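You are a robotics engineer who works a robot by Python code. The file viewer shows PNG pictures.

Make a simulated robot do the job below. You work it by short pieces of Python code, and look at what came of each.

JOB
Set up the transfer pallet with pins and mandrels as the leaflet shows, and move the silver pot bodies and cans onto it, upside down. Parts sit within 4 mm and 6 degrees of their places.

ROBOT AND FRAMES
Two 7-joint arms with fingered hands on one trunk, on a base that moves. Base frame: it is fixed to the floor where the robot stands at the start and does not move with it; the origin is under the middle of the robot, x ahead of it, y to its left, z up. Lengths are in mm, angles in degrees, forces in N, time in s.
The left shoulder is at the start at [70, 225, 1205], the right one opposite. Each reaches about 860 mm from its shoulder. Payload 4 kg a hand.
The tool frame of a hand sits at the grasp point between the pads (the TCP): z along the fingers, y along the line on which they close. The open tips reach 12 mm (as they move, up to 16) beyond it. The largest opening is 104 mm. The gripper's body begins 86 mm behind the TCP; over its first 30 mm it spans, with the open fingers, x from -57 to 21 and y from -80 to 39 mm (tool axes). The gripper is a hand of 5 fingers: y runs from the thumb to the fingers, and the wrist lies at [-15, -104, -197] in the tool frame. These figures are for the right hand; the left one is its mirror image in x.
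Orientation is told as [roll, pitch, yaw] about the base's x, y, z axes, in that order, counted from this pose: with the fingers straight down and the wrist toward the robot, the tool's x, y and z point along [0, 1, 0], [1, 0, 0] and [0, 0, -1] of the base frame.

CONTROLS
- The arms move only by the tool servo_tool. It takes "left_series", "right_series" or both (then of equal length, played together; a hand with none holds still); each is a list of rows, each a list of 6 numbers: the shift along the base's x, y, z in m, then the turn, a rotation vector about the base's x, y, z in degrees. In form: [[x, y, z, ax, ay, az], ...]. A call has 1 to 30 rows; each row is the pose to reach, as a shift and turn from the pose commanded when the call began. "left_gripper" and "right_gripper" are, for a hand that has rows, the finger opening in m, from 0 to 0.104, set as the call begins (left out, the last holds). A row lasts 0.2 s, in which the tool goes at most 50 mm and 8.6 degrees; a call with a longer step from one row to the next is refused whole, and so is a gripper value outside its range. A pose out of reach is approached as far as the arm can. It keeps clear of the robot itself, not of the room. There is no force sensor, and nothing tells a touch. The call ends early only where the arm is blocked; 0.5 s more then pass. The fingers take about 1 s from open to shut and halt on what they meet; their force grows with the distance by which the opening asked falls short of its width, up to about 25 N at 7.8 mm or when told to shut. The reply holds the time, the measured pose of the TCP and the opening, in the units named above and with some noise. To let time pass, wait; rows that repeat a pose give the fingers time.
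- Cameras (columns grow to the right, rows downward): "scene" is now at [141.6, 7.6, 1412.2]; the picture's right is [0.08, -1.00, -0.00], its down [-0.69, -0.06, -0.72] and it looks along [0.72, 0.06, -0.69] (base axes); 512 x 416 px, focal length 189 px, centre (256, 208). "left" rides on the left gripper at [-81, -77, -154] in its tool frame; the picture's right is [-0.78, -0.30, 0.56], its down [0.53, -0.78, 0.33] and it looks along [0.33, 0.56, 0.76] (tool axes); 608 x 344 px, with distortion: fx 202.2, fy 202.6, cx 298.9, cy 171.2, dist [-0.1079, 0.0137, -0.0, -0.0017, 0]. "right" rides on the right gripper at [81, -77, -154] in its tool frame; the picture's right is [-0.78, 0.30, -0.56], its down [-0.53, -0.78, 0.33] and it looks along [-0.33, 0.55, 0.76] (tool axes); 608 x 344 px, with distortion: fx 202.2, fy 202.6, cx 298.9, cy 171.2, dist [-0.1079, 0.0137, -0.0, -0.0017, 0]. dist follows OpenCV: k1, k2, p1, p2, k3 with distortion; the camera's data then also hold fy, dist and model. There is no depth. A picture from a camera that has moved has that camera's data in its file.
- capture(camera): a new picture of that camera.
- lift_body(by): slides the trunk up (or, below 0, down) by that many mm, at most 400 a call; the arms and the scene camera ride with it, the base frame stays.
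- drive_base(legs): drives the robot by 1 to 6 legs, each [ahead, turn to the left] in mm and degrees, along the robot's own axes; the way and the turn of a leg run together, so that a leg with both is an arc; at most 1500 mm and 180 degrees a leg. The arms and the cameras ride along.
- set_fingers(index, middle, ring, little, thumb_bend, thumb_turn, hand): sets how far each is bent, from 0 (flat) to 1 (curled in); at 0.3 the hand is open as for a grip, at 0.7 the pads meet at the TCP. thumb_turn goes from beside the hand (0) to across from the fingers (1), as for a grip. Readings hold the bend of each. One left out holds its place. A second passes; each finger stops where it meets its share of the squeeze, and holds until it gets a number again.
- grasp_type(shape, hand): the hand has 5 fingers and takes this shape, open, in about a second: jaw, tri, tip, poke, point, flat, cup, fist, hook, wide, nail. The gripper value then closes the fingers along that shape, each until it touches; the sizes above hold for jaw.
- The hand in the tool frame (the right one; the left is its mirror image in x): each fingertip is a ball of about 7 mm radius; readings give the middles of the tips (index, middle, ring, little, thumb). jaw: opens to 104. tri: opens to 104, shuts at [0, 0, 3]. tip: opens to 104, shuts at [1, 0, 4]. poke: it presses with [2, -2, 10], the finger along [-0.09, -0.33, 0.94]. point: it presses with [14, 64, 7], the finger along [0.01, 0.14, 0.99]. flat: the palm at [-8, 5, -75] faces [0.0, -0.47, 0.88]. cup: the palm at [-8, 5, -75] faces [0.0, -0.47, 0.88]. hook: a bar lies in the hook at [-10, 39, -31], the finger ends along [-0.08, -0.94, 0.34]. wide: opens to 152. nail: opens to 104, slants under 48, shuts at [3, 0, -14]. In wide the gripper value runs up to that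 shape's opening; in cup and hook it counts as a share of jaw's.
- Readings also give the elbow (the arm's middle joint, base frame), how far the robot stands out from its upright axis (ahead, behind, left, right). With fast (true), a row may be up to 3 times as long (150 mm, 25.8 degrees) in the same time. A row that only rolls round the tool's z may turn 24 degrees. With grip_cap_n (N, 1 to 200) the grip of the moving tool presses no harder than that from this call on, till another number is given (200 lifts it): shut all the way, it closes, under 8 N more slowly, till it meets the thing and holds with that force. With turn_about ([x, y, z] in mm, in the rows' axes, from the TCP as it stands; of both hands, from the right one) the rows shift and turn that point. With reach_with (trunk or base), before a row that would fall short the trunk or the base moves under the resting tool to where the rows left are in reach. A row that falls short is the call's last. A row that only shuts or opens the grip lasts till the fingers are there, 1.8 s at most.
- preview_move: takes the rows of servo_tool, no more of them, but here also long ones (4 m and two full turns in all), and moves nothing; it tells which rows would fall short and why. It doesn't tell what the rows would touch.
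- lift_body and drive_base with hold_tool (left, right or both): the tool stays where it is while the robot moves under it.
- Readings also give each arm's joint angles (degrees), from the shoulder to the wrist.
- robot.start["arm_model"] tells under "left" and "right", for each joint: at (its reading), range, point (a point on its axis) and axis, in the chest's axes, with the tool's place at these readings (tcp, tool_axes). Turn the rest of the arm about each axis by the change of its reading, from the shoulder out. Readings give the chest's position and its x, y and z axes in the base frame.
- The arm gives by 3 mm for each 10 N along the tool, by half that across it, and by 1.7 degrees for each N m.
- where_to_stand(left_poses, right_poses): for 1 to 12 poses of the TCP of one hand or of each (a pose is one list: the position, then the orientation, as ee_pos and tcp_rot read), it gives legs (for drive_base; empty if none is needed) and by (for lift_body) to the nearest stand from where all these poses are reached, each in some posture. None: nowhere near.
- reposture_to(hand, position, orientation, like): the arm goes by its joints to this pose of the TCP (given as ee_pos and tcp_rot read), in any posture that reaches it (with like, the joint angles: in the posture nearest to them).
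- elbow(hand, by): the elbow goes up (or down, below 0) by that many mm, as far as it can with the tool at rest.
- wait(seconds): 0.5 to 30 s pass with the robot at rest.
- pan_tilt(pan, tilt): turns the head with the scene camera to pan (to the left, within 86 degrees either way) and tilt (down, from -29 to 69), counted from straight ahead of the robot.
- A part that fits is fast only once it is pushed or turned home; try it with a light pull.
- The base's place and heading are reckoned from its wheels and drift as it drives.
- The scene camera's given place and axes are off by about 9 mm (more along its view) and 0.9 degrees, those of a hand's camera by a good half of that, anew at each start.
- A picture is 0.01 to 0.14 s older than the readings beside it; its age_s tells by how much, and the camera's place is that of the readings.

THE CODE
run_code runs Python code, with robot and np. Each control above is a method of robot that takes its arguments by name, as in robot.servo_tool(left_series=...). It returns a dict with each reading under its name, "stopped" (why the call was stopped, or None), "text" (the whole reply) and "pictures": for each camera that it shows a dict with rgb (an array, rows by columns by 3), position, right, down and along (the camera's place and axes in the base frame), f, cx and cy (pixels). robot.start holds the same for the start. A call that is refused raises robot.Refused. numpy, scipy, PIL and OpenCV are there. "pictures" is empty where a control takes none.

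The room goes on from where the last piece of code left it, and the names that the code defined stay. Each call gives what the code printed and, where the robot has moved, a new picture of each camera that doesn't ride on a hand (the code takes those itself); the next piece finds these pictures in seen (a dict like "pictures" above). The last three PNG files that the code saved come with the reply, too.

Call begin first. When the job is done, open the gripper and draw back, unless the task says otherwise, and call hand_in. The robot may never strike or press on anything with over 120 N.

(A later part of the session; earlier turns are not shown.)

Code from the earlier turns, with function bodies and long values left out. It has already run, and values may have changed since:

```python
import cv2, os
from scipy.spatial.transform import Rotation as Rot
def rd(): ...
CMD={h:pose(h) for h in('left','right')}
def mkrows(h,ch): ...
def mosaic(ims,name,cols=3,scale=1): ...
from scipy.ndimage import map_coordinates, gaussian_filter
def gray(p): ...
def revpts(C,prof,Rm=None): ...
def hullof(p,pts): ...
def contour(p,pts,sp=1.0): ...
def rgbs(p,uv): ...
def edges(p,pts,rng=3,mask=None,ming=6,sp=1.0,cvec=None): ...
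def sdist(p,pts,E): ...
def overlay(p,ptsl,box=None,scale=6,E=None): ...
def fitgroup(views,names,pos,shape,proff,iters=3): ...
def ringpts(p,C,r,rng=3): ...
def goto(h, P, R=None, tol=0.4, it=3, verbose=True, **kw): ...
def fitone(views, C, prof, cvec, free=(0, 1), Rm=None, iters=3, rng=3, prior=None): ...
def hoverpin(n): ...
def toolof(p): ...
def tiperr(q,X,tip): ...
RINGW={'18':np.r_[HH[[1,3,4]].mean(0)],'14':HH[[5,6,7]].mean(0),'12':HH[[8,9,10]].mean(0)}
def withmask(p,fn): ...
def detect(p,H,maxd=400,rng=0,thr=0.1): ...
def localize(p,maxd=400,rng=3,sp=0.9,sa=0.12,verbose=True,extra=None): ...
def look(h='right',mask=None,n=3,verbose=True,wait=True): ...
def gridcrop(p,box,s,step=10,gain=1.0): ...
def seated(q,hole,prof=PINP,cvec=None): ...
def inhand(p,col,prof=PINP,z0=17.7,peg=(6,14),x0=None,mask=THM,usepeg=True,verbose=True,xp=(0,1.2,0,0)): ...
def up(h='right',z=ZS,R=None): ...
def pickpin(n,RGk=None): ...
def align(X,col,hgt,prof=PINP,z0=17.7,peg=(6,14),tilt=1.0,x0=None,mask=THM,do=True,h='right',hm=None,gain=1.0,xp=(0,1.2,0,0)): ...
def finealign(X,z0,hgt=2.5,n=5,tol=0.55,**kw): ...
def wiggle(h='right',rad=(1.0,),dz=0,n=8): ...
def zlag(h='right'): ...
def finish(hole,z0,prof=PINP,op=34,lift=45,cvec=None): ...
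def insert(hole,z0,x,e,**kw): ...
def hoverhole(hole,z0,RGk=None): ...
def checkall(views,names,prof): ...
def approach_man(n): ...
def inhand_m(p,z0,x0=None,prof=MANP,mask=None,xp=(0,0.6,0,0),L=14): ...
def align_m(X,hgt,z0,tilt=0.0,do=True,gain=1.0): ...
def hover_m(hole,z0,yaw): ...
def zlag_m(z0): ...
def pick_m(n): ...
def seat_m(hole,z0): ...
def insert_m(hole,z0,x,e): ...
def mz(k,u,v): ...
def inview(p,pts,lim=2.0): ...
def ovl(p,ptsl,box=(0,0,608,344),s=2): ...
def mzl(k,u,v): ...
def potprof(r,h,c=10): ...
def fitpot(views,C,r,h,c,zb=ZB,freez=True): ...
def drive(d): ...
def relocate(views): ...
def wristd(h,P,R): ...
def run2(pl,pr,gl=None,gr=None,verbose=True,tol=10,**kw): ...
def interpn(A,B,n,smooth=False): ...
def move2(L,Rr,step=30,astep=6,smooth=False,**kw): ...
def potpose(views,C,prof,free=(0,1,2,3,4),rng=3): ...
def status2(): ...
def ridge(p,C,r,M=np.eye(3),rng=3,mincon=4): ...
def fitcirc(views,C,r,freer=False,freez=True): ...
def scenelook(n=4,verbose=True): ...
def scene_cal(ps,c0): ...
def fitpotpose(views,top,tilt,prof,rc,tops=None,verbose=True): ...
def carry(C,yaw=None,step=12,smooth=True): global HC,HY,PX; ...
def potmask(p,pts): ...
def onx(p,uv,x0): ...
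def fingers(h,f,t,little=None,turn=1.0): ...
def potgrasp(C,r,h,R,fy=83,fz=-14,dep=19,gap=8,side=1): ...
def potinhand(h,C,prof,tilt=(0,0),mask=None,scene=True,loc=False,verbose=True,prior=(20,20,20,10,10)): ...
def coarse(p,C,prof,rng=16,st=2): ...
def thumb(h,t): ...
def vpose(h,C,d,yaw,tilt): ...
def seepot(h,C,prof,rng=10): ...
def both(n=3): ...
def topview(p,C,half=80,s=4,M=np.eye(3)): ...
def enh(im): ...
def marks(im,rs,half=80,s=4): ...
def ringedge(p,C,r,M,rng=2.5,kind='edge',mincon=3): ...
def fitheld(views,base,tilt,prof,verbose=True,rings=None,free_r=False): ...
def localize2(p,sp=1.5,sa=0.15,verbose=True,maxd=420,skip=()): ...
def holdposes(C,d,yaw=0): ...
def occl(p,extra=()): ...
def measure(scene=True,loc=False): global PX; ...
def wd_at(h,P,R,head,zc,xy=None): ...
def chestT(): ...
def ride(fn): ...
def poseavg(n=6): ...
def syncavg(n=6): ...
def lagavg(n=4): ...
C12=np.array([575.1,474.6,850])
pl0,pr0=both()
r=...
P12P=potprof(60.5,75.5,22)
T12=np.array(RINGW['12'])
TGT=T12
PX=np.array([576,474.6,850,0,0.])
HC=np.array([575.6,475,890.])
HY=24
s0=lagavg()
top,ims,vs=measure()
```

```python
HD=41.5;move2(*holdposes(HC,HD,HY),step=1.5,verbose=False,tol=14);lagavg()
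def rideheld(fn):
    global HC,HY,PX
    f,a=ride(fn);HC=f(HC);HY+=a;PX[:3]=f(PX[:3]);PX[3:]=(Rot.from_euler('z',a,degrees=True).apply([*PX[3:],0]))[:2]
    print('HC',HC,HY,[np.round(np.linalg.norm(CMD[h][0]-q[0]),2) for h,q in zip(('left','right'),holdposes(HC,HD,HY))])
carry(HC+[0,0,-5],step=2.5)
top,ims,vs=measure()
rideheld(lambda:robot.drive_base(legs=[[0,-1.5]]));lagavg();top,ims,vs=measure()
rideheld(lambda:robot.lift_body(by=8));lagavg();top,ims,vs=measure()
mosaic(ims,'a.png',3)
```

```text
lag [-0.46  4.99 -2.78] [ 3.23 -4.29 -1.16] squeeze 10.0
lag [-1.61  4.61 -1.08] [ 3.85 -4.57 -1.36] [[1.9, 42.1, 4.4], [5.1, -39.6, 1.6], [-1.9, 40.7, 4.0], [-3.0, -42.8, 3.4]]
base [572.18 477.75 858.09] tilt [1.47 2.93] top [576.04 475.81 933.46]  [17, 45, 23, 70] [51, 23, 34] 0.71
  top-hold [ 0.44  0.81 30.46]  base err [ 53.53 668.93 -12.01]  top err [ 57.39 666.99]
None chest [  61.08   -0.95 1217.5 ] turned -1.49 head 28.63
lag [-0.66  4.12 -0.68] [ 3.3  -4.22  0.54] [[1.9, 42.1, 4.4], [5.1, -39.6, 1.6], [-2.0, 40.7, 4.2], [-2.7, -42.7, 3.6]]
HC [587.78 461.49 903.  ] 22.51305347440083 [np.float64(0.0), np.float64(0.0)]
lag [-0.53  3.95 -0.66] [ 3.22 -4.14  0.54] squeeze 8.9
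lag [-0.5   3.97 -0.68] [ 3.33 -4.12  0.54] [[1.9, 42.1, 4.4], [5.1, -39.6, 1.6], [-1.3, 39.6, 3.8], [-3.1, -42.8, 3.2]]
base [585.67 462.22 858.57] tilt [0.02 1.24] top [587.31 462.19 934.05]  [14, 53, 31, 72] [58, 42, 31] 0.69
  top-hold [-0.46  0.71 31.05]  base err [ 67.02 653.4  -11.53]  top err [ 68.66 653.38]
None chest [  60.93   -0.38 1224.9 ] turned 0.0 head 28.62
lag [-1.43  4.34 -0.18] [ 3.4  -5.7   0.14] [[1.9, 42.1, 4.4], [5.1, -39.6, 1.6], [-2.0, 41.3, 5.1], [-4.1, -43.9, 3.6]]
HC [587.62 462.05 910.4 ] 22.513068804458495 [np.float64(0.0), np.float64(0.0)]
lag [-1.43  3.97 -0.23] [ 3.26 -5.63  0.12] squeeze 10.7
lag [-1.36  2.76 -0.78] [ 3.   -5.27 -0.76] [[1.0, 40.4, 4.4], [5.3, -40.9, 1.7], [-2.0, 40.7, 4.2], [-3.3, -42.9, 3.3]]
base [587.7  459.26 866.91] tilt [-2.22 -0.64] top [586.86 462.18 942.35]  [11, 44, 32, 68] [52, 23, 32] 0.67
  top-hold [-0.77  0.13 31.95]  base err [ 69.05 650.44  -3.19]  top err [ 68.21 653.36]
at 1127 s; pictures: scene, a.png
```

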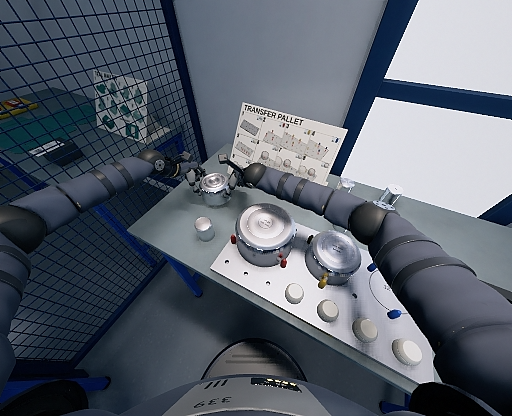

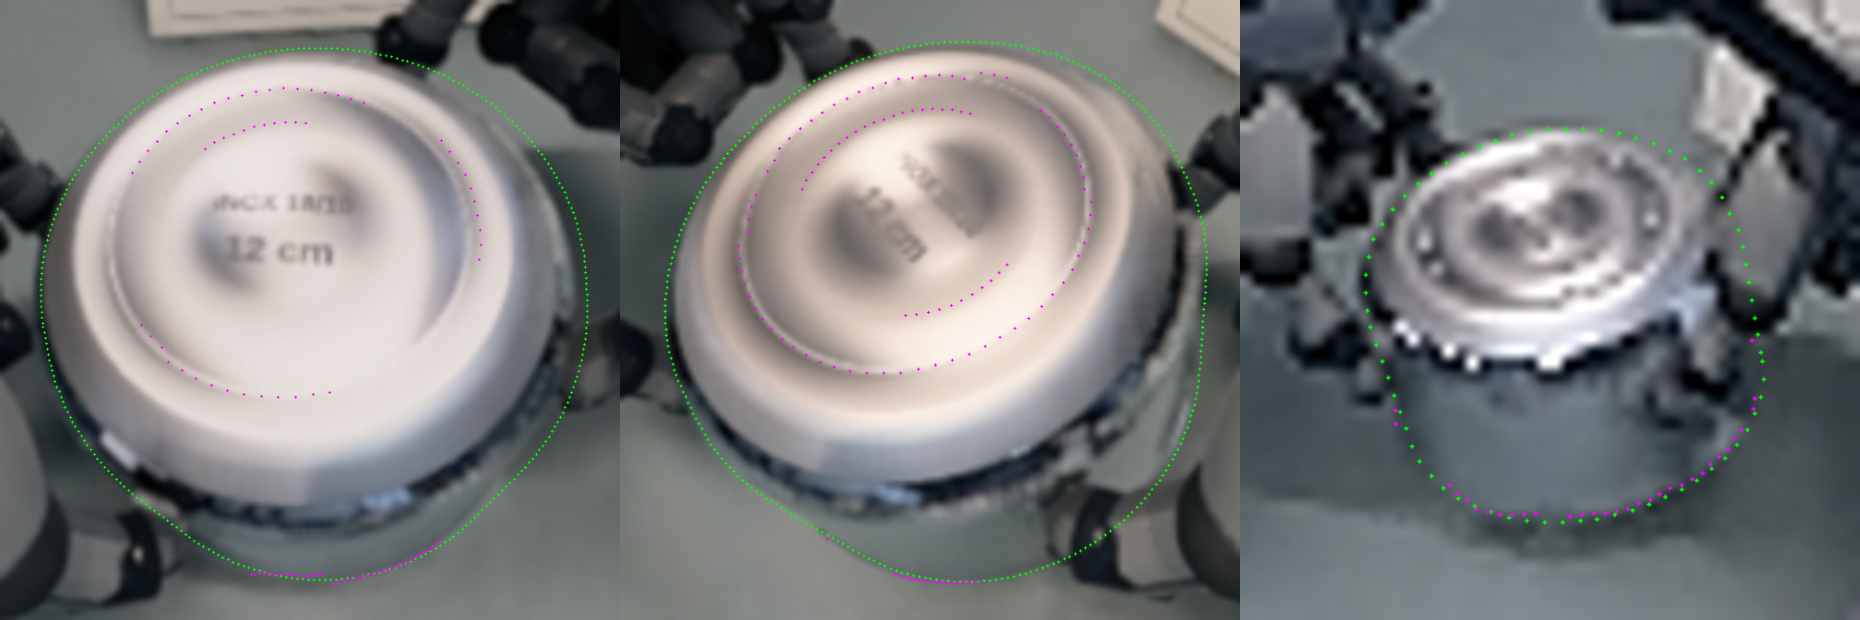

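```python
def rawdiff(a,b):
    out=[]
    for p,q,box in zip(a[:2],b[:2],[(320,120,420,200),(210,135,300,205)]):
        x0,y0,x1,y1=box;A=gray(p).astype(np.float32);B=gray(q).astype(np.float32)
        A=A-gaussian_filter(A,3);B=B-gaussian_filter(B,3)
        r=cv2.matchTemplate(B[y0-12:y1+12,x0-12:x1+12],A[y0:y1,x0:x1],cv2.TM_CCOEFF_NORMED);j,i=np.unravel_index(r.argmax(),r.shape);out.append((i-12,j-12,round(float(r.max()),2)))
    return out
def prev2(C,yaw,d=None):
    C=np.array(C,float);n=int(max(2,np.ceil(np.linalg.norm(C-HC)/25),np.ceil(abs(yaw-HY)/4)))
    ps_=[holdposes(HC+(C-HC)*s,HD if d is None else d,HY+(yaw-HY)*s) for s in np.arange(1,n+1)/n]
    r=robot.preview_move(left_series=mkrows('left',[a for a,b in ps_]),right_series=mkrows('right',[b for a,b in ps_]));print(r['text'][:900])
vref=vs
rideheld(lambda:robot.lift_body(by=100));lagavg();top,ims,vs=measure();print(rawdiff(vref,vs))
prev2(HC+[-20,-30,50],22.5)
prev2([506,217,1060],18.6)
mosaic(vs[:2],'b.png',2,1.5)
```

```text
None chest [  61.1    -0.53 1323.  ] turned 0.0 head 28.62
lag [-1.84  3.62  1.62] [ 2.97 -3.92  1.84] [[1.0, 40.4, 4.4], [5.9, -41.2, 2.8], [-2.1, 41.0, 4.3], [-2.5, -41.8, 3.2]]
HC [ 587.82  462.   1008.5 ] 22.51308093702706 [np.float64(0.0), np.float64(0.0)]
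lag [-1.92  3.72  1.82] [ 2.91 -3.95  2.04] squeeze 8.9
lag [-1.84  3.62  1.92] [ 2.97 -3.92  2.04] [[1.0, 40.4, 4.4], [5.9, -41.2, 2.8], [-1.6, 41.3, 3.2], [-2.5, -41.8, 3.2]]
base [587.08 464.98 965.15] tilt [-0.61  1.18] top [ 588.63  465.78 1040.63]  [18, 54, 33, 72] [52, 39, 35] 0.73
  top-hold [ 0.81  3.78 32.13]  base err [ 68.43 656.16  95.06]  top err [ 69.98 656.96]
[(np.int64(0), np.int64(0), 0.76), (np.int64(0), np.int64(0), 0.87)]
every row is in reach
left fingertips at the last pose, as now bent (base frame): [[562.0, 483.0, 1059.0], [510.0, 477.0, 1105.0], [497.0, 488.0, 1107.0], [488.0, 498.0, 1109.0], [494.0, 436.0, 1058.0]]
right fingertips at the last pose, as now bent (base frame): [[614.0, 415.0, 1062.0], [603.0, 358.0, 1105.0], [611.0, 342.0, 1101.0], [618.0, 332.0, 1100.0], [549.0, 363.0, 1061.0]]
every row is in reach
left fingertips at the last pose, as now bent (base frame): [[565.0, 259.0, 1060.0], [512.0, 256.0, 1106.0], [500.0, 268.0, 1108.0], [492.0, 279.0, 1110.0], [494.0, 217.0, 1059.0]]
right fingertips at the last pose, as now bent (base frame): [[612.0, 187.0, 1064.0], [597.0, 131.0, 1106.0], [605.0, 115.0, 1103.0], [611.0, 104.0, 1101.0], [544.0, 140.0, 1063.0]]
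at 1132 s; pictures: scene, b.png
```

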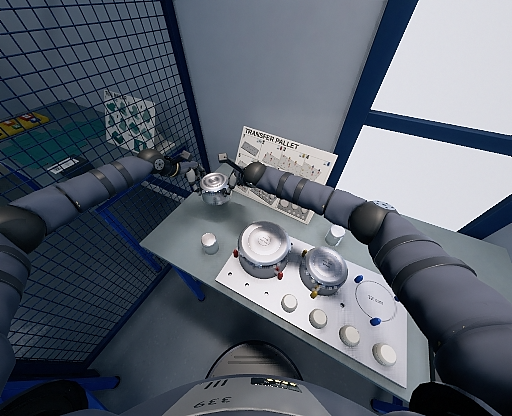

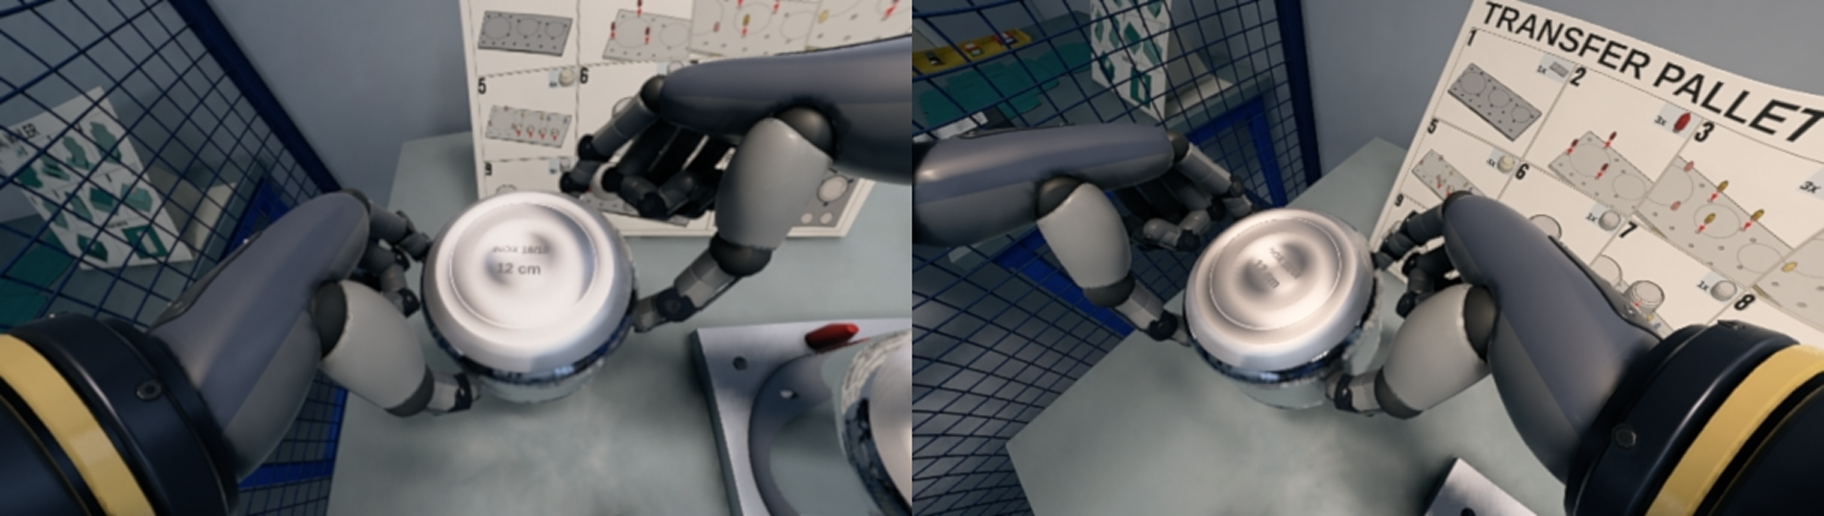

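```python
carry(HC+[-20,-30,50],22.5,step=12);lagavg(2);top,ims,vs=measure();print(rawdiff(vref,vs))
assert PX[2]>1005
carry([506,217,1060],18.6,step=14);lagavg(2);top,ims,vs=measure();print(rawdiff(vref,vs))
mosaic(vs[:2],'b.png',2,1.5)
```

```text
lag [-0.57  3.27  2.12] [ 3.6  -5.11  1.19] squeeze 9.3
lag [-0.65  3.19  2.12] [ 3.58 -5.    1.24] [[1.0, 40.4, 4.4], [6.9, -41.1, 2.2], [-1.3, 41.2, 3.1], [-2.5, -41.8, 3.2]]
base [ 567.97  433.5  1013.8 ] tilt [-0.43  0.95] top [ 569.23  434.06 1089.29]  [15, 54, 29, 72] [47, 37, 42] 0.57
  top-hold [ 1.41  2.07 30.79]  base err [ 49.32 624.69 143.7 ]  top err [ 50.58 625.25]
[(np.int64(0), np.int64(1), 0.84), (np.int64(0), np.int64(0), 0.86)]
lag [0.17 2.94 1.22] [ 2.32 -4.91  1.74] squeeze 8.1
lag [0.15 3.05 1.22] [ 2.37 -4.92  1.84] [[2.2, 41.5, 4.3], [6.9, -41.1, 2.2], [-1.3, 41.7, 4.2], [-2.5, -41.8, 3.2]]
base [ 506.95  216.92 1015.32] tilt [-0.84  0.2 ] top [ 507.21  218.03 1090.81]  [3, 48, 21, 70] [50, 37, 30] 0.74
  top-hold [ 1.21  1.03 30.81]  base err [-11.7  408.1  145.22]  top err [-11.44 409.21]
[(np.int64(-1), np.int64(2), 0.69), (np.int64(1), np.int64(0), 0.8)]
at 1143 s; pictures: scene, b.png
```

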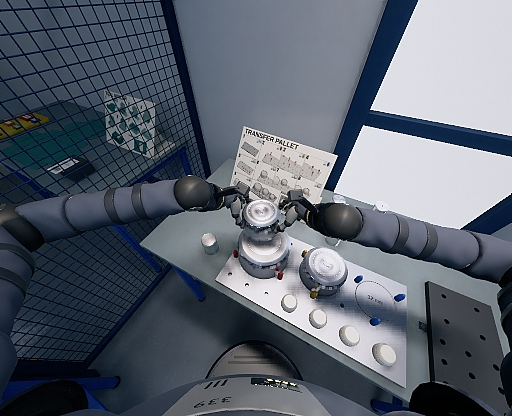

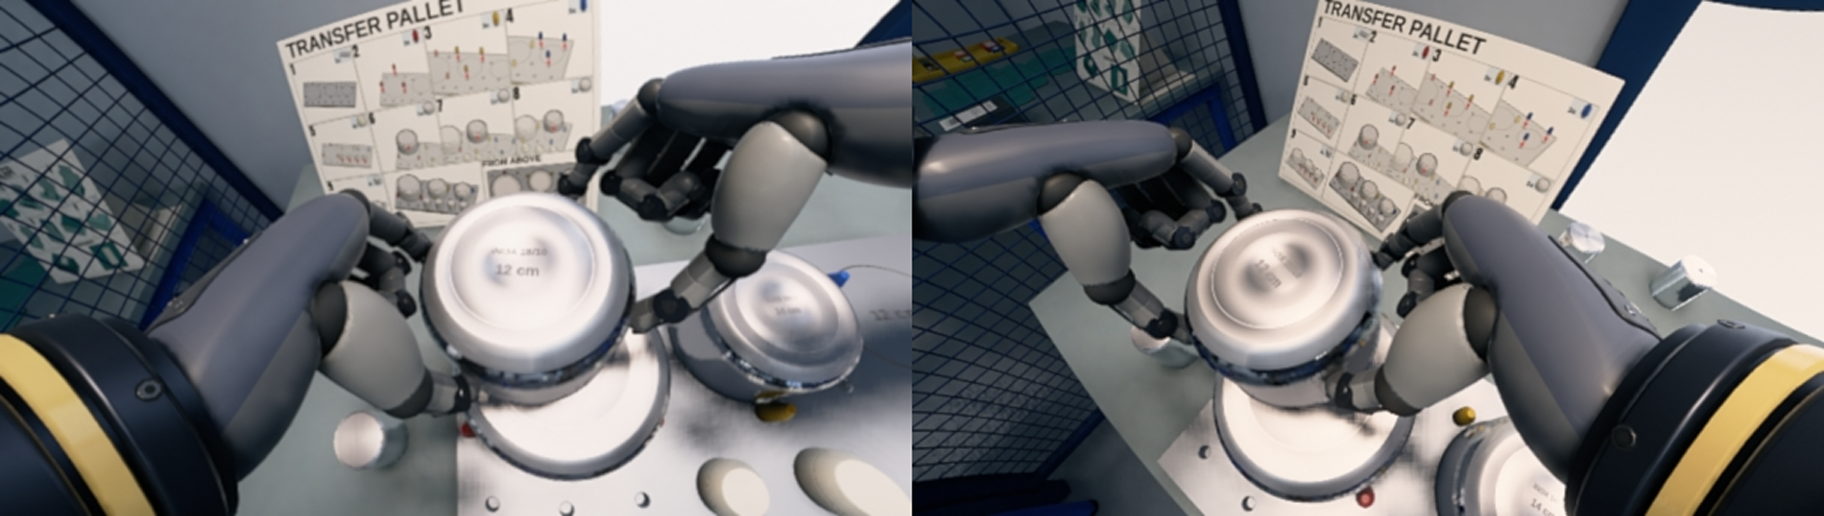

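```python
HD=40.5;move2(*holdposes(HC,HD,HY),step=1.5,verbose=False,tol=14);lagavg(2)
rideheld(lambda:robot.drive_base(legs=[[0,-24]]));top,ims,vs=measure();print(rawdiff(vref,vs))
assert PX[2]>1005
rideheld(lambda:robot.drive_base(legs=[[0,-24.5]]));lagavg(2);top,ims,vs=measure(loc=True);print(rawdiff(vref,vs))
mosaic(vs[:2],'b.png',2,1.5)
```

```text
lag [0.94 2.39 1.82] [ 2.85 -6.02  1.64] squeeze 8.6
None chest [  60.84   -1.08 1325.3 ] turned -23.68 head 4.94
lag [1.34 3.97 0.72] [-0.36 -5.76  2.44] [[2.2, 41.5, 4.3], [6.9, -41.1, 2.2], [-2.1, 41.4, 3.2], [-3.3, -40.8, 3.8]]
HC [ 556.07   19.47 1060.  ] -5.08216615944832 [np.float64(0.0), np.float64(0.0)]
lag [0.9  3.88 0.92] [-0.53 -5.61  2.44] [[2.2, 41.5, 4.3], [6.9, -41.1, 2.2], [-3.6, 42.8, 3.8], [-3.4, -43.2, 2.9]]
base [ 555.54   19.56 1015.82] tilt [-0.98  2.72] top [ 559.12   20.86 1091.23]  [8, 38, 22, 67] [60, 24, 48] 0.62
  top-hold [ 3.04  1.39 31.23]  base err [ 36.89 210.75 145.72]  top err [ 40.47 212.04]
[(np.int64(-2), np.int64(1), 0.63), (np.int64(2), np.int64(2), 0.74)]
None chest [  60.78   -1.28 1325.3 ] turned -24.37 head -19.44
lag [2.44 2.93 1.42] [-1.52 -5.12  1.94] [[1.7, 41.9, 3.3], [6.9, -41.1, 2.2], [-1.8, 41.9, 2.8], [-2.5, -43.6, 3.4]]
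HC [ 520.32 -186.95 1060.  ] -29.448536013958034 [np.float64(0.0), np.float64(0.0)]
lag [2.51 2.81 1.52] [-1.57 -5.1   1.84] squeeze 8.9
lag [2.63 2.88 1.52] [-1.66 -4.87  1.84] [[1.9, 41.3, 4.3], [6.9, -41.1, 2.2], [-2.5, 42.0, 2.7], [-3.7, -43.5, 3.6]]
loc2 left ['m3', 'b3', 'm4'] ['x3'] [-0.94 -0.32 -0.88  0.02 -0.   -0.07] 0.3
loc2 right ['y3', 'm3', 'm4'] ['x3'] [-0.54  0.1  -0.15 -0.03  0.05 -0.01] 0.15
loc2 scene ['m1', 'm2', 'm3', 'm4'] [] [-0.71  0.18 -0.12  0.04  0.09 -0.06] 0.21
base [ 518.89 -187.   1014.67] tilt [-0.15  2.73] top [ 522.48 -186.81 1090.09]  [9, 55, 0, 53] [61, 38, 35] 0.38
  top-hold [ 2.16  0.14 30.09]  base err [  0.24   4.18 144.57]  top err [3.83 4.38]
[(np.int64(-3), np.int64(2), 0.65), (np.int64(2), np.int64(1), 0.74)]
at 1154 s; pictures: scene, b.png
```

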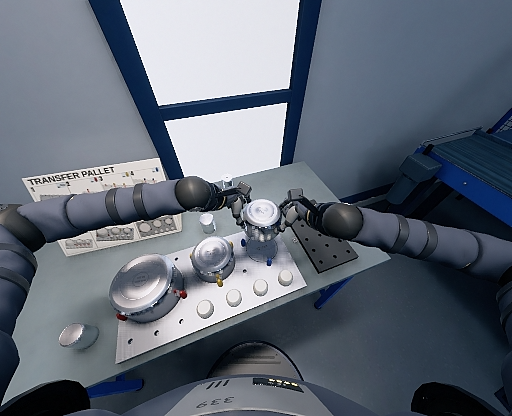

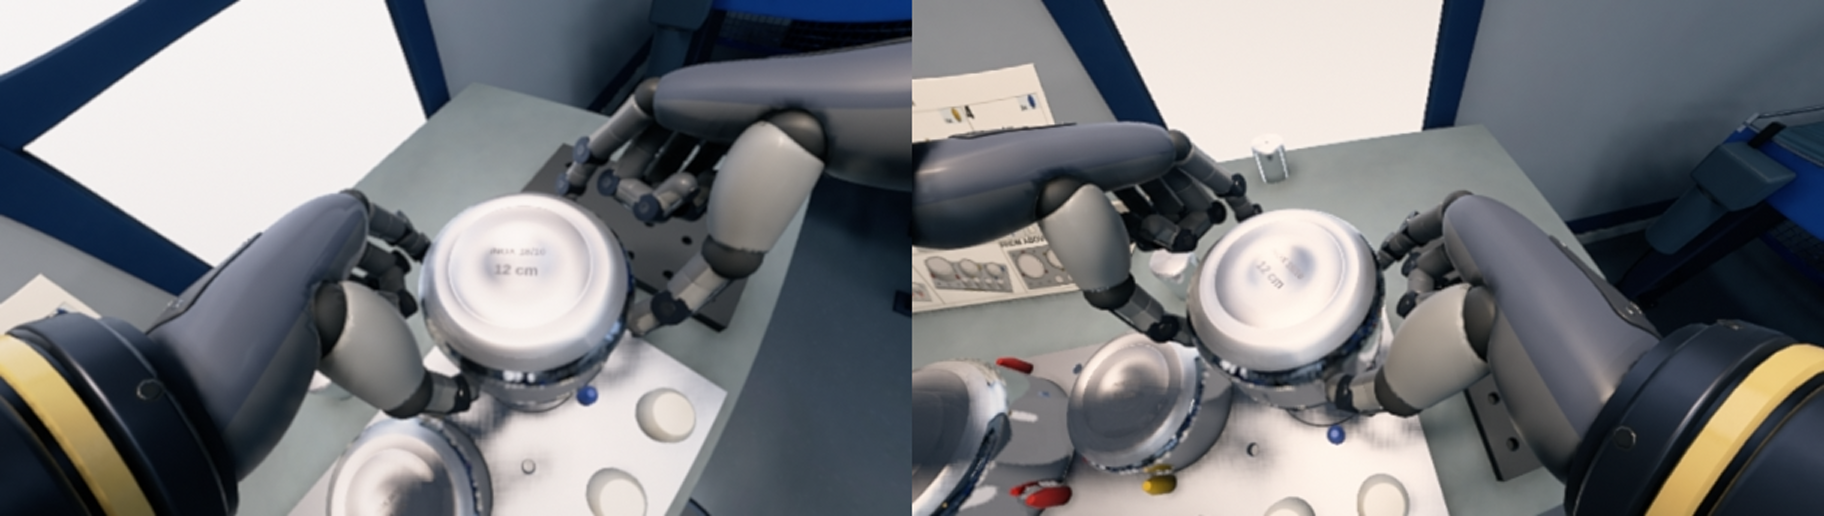

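```python
carry(HC+[-1,-4.2,0],step=3)
rideheld(lambda:robot.lift_body(by=-70))
prev2(HC+[0,0,-76],HY)
carry(HC+[0,0,-28],step=6);lagavg(2);top,ims,vs=measure(loc=True);top,ims,vs=measure(loc=True);print(rawdiff(vref,vs))
mosaic(vs[:2],'b.png',2,1.5);mosaic(ims,'a.png',3)
```

```text
None chest [  60.78   -0.55 1256.4 ] turned -0.0 head -19.45
lag [1.73 2.21 1.42] [-2.64 -3.64  0.04] [[2.1, 40.7, 3.5], [3.9, -39.3, 3.8], [-2.5, 41.8, 2.4], [-4.0, -42.5, 4.1]]
HC [ 519.29 -190.52  991.1 ] -29.44854134829822 [np.float64(0.0), np.float64(0.0)]
every row is in reach
left fingertips at the last pose, as now bent (base frame): [[727.0, -157.0, 915.0], [689.0, -121.0, 960.0], [691.0, -103.0, 962.0], [693.0, -91.0, 964.0], [650.0, -135.0, 914.0]]
right fingertips at the last pose, as now bent (base frame): [[707.0, -239.0, 916.0], [654.0, -264.0, 958.0], [647.0, -281.0, 956.0], [642.0, -292.0, 954.0], [624.0, -220.0, 916.0]]
lag [2.19 1.98 3.02] [-1.3  -5.89  0.19] squeeze 8.6
lag [2.16 1.88 3.02] [-1.21 -5.92  0.24] [[2.1, 40.7, 3.5], [3.9, -39.3, 3.8], [-3.0, 42.6, 4.3], [-4.4, -43.0, 3.5]]
loc2 left ['m3', 'b3', 'm4'] ['x3'] [-1.43 -0.62  0.45 -0.08 -0.03 -0.21] 0.4
loc2 right ['y3', 'm4'] ['x3'] [-0.3   0.35 -1.79 -0.06  0.01  0.02] 0.13
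loc2 scene ['m1', 'm2', 'm3', 'm4'] [] [-0.87  0.16  0.25  0.01  0.08 -0.01] 0.22
base [ 516.   -191.46  916.17] tilt [0.03 3.96] top [ 521.22 -191.5   991.49]  [13, 57, 15, 50] [68, 38, 49] 0.62
  top-hold [ 1.93 -0.98 28.39]  base err [-2.65 -0.28 46.07]  top err [ 2.57 -0.32]
lag [2.19 1.98 3.02] [-1.33 -5.99  0.14] [[2.1, 40.7, 3.5], [3.9, -39.3, 3.8], [-2.9, 40.6, 3.2], [-4.4, -43.0, 3.5]]
loc2 left ['m3', 'b3', 'm4'] ['x3'] [-1.51 -0.62  0.38 -0.08 -0.03 -0.2 ] 0.41
loc2 right ['y3', 'm4'] ['x3'] [-0.36  0.38 -1.71 -0.05  0.02  0.01] 0.15
loc2 scene ['m1', 'm2', 'm3', 'm4'] [] [-0.87  0.17  0.31  0.01  0.08 -0.01] 0.22
base [ 515.71 -191.97  916.3 ] tilt [-0.58  4.18] top [ 521.22 -191.21  991.59]  [12, 56, 0, 46] [48, 38, 44] 0.55
  top-hold [ 1.92 -0.7  28.49]  base err [-2.94 -0.79 46.2 ]  top err [ 2.57 -0.03]
[(np.int64(-3), np.int64(4), 0.51), (np.int64(2), np.int64(1), 0.73)]
at 1161 s; pictures: scene, b.png, a.png
```

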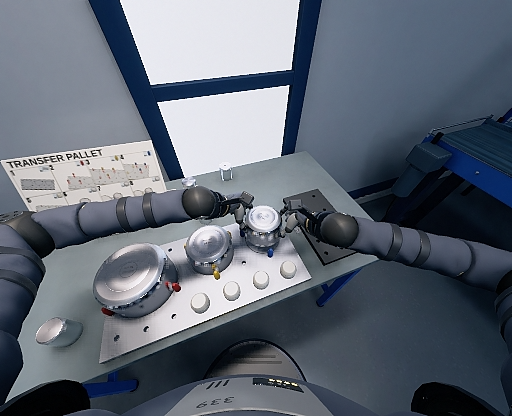

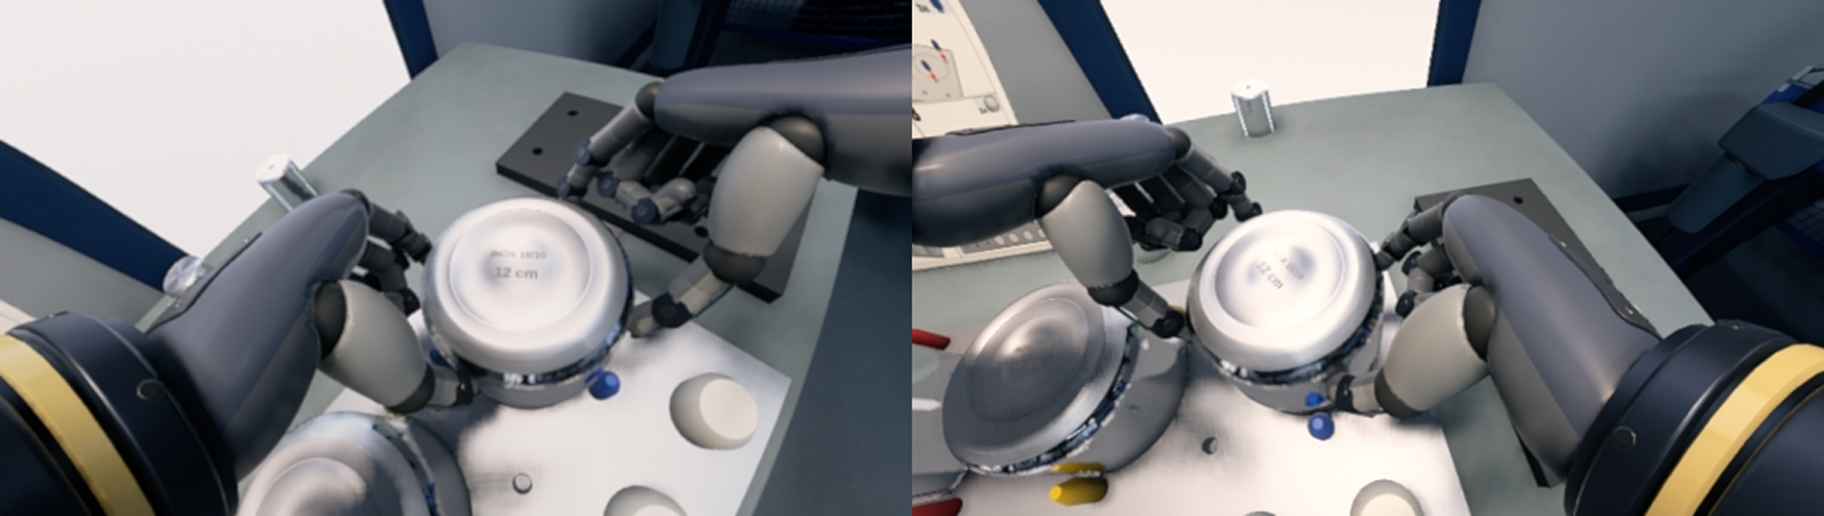

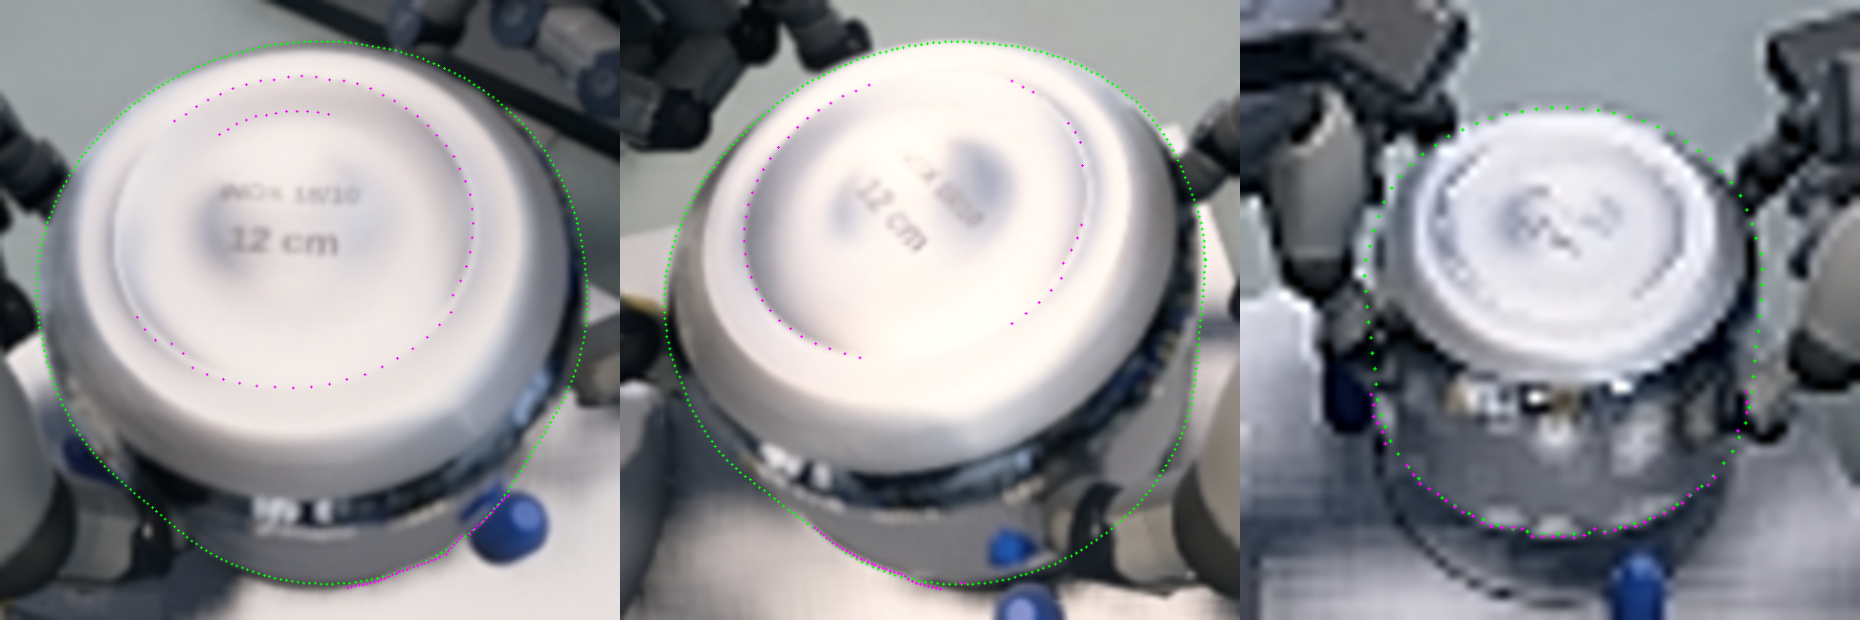

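```python
carry(HC+[2,0.3,-2],step=3,smooth=False)
carry(HC+[0,0,-20],step=3,smooth=False);top,ims,vs=measure(loc=True)
e=PX[:3]-TGT;assert e[2]<28 and np.linalg.norm(e[:2])<3.5
carry(HC+[-(e[0]+0.8)*0.7,-e[1]*0.7,-13],step=3,smooth=False);top,ims,vs=measure(loc=True)
mosaic(vs[:2],'b.png',2,1.5);mosaic(ims,'a.png',3)
```

```text
lag [2.79 2.81 2.82] [-2.42 -4.16  0.14] [[2.1, 40.7, 3.5], [3.9, -39.3, 3.8], [-3.1, 42.6, 4.0], [-2.8, -42.6, 3.7]]
loc2 left ['m3', 'b3', 'm4'] ['x3'] [-2.32 -1.74  0.06 -0.09 -0.03 -0.14] 0.38
loc2 right ['y3', 'm4'] ['x3'] [-0.5   0.4  -1.42 -0.04  0.02  0.02] 0.14
loc2 scene ['m1', 'm2', 'm3', 'm4'] [] [-0.87  0.11  0.15  0.02  0.09 -0.05] 0.21
base [ 518.22 -190.39  893.07] tilt [0.21 3.86] top [ 523.31 -190.66  968.4 ]  [11, 55, 9, 61] [70, 34, 40] 0.5
  top-hold [ 2.02 -0.45 27.3 ]  base err [-0.43  0.79 22.97]  top err [4.66 0.52]
lag [2.21 2.57 3.02] [-2.07 -5.5  -0.16] [[1.1, 39.9, 3.9], [3.9, -39.3, 3.8], [-2.1, 41.4, 3.3], [-2.5, -42.7, 2.8]]
loc2 left ['b3', 'm4'] [] [-2.33 -0.36 -0.38  0.09 -0.05  0.04] 0.25
loc2 right ['y3', 'y2', 'm4'] ['x3'] [-0.77  1.34 -1.13  0.05  0.12 -0.1 ] 0.19
loc2 scene ['m1', 'm2', 'm3', 'm4'] [] [-0.86  0.16  0.17  0.02  0.08 -0.04] 0.23
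base [ 517.85 -191.    880.76] tilt [-0.22  4.17] top [ 523.34 -190.71  956.06]  [11, 56, 19, 65] [71, 44, 30] 0.5
  top-hold [ 2.31  0.07 27.96]  base err [-0.8   0.18 10.67]  top err [4.69 0.48]
at 1166 s; pictures: scene, b.png, a.png
```

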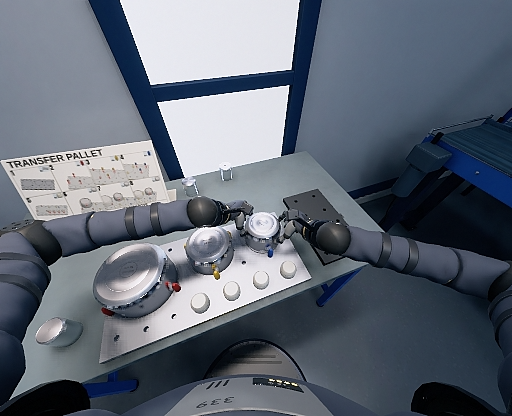

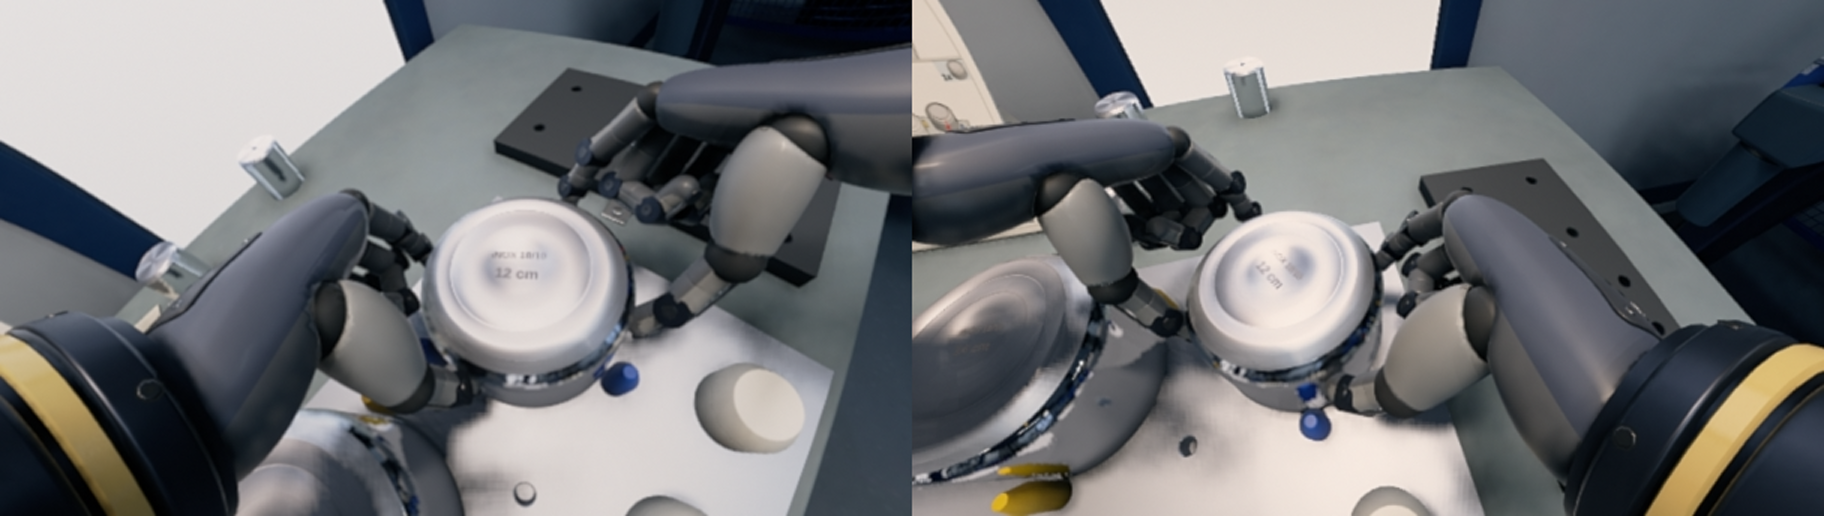

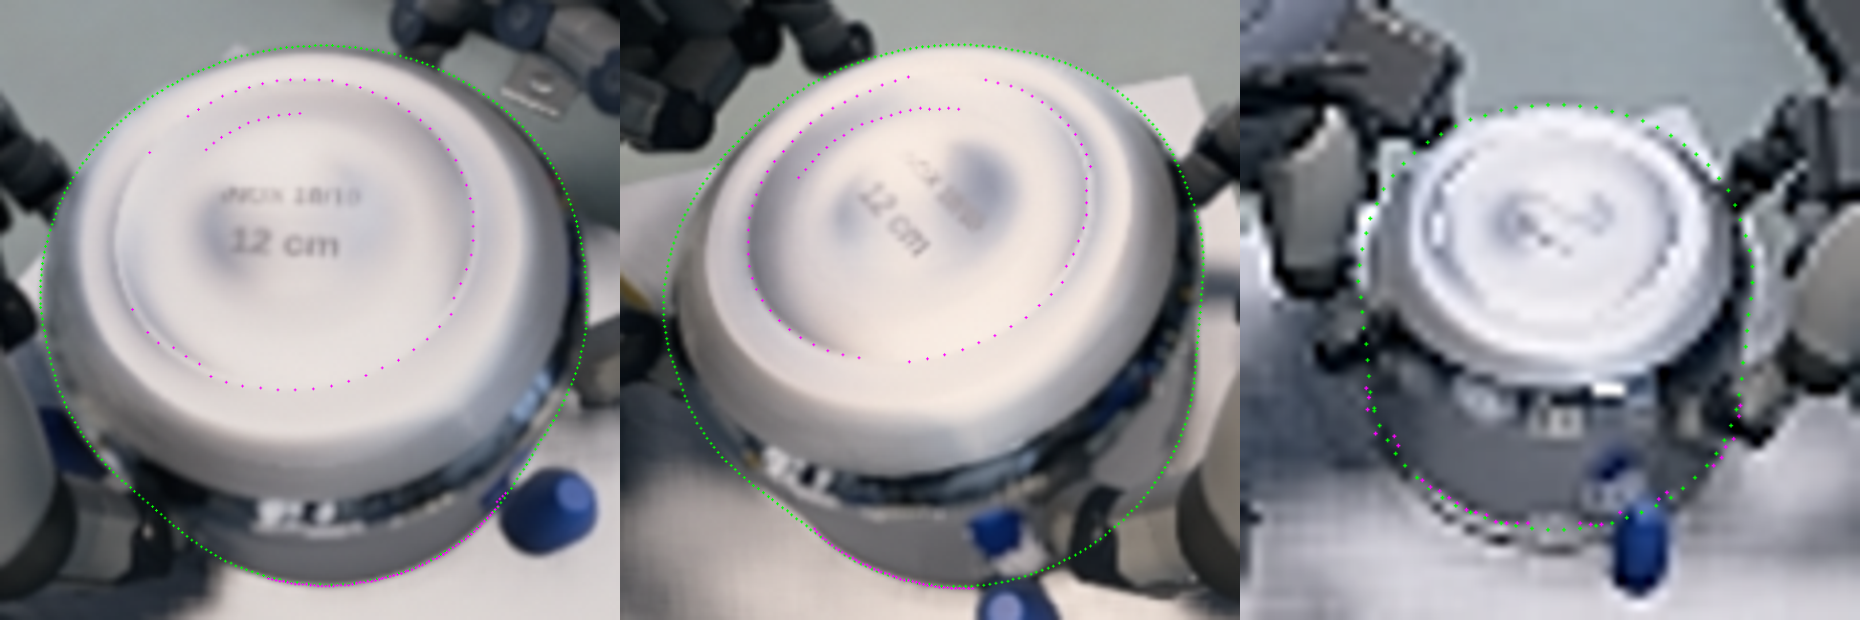

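```python
carry(HC+[-1.5,-0.2,-11.5],step=2,smooth=False);PX[3:]*=0.5;top,ims,vs=measure(loc=True)
assert PX[2]<874
move2(*holdposes(HC,52,HY),step=1.5,tol=14,verbose=False);status2()
move2(*holdposes(HC,58,HY),step=2,tol=14,verbose=False);rd();status2()
PX[:3]=T12;PX[3:]=0
top,ims,vs=measure(loc=True)
mosaic(vs[:2],'b.png',2,1.5);mosaic(ims,'a.png',3)
```

```text
lag [3.39 2.02 3.62] [-2.01 -4.89  1.24] [[2.5, 40.1, 3.1], [3.9, -39.3, 3.8], [-3.1, 41.1, 3.1], [-4.1, -41.2, 3.1]]
loc2 left ['b3', 'm4'] [] [-1.47 -0.69 -0.39  0.09 -0.12  0.02] 0.27
loc2 right ['y2', 'y1', 'm4'] ['x3'] [ 0.33 -0.61 -0.47 -0.01 -0.    0.  ] 0.26
loc2 scene ['m1', 'm2', 'm3', 'm4'] [] [-0.86  0.21 -0.03  0.02  0.09 -0.03] 0.19
base [ 517.36 -191.16  870.09] tilt [-0.01  2.85] top [ 521.12 -191.14  945.5 ]  [13, 58, 4, 48] [65, 42, 34] 0.33
  top-hold [ 1.59 -0.17 28.9 ]  base err [-1.29  0.03 -0.  ]  top err [2.47 0.04]
lag [-1.09 -3.12  3.12] [-2.54 -0.92  0.74] [[0.6, 40.7, 4.2], [0.2, -39.2, 3.2], [-0.2, 38.0, 4.1], [-0.2, -40.6, 3.3]]
lag [-0.73 -1.8   4.12] [-1.48 -0.56  1.94] [[0.2, 41.3, 3.7], [0.6, -41.4, 3.7], [-1.0, 41.1, 4.2], [-0.1, -41.9, 3.9]]
lag [-0.73 -1.8   4.12] [-1.48 -0.56  1.94] [[0.2, 41.3, 3.7], [0.6, -41.4, 3.7], [-1.0, 41.1, 4.2], [-0.1, -41.9, 3.9]]
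loc2 left ['b3', 'm4'] ['x3'] [-2.48 -1.48 -0.14  0.09 -0.08  0.1 ] 0.3
loc2 right ['y2', 'm4'] ['x3'] [ 0.05 -0.31 -2.4  -0.09  0.08 -0.05] 0.15
loc2 scene ['m1', 'm2', 'm3', 'm4'] [] [-0.73  0.16 -0.37  0.02  0.09 -0.01] 0.18
base [ 517.4  -190.16  867.95] tilt [0.6  0.83] top [ 518.5  -190.95  943.44]  [14, 70, 0, 62] [73, 56, 40] 0.47
  top-hold [-1.03  0.03 26.84]  base err [-1.25  1.03 -2.15]  top err [-0.15  0.24]
at 1173 s; pictures: scene, b.png, a.png
```

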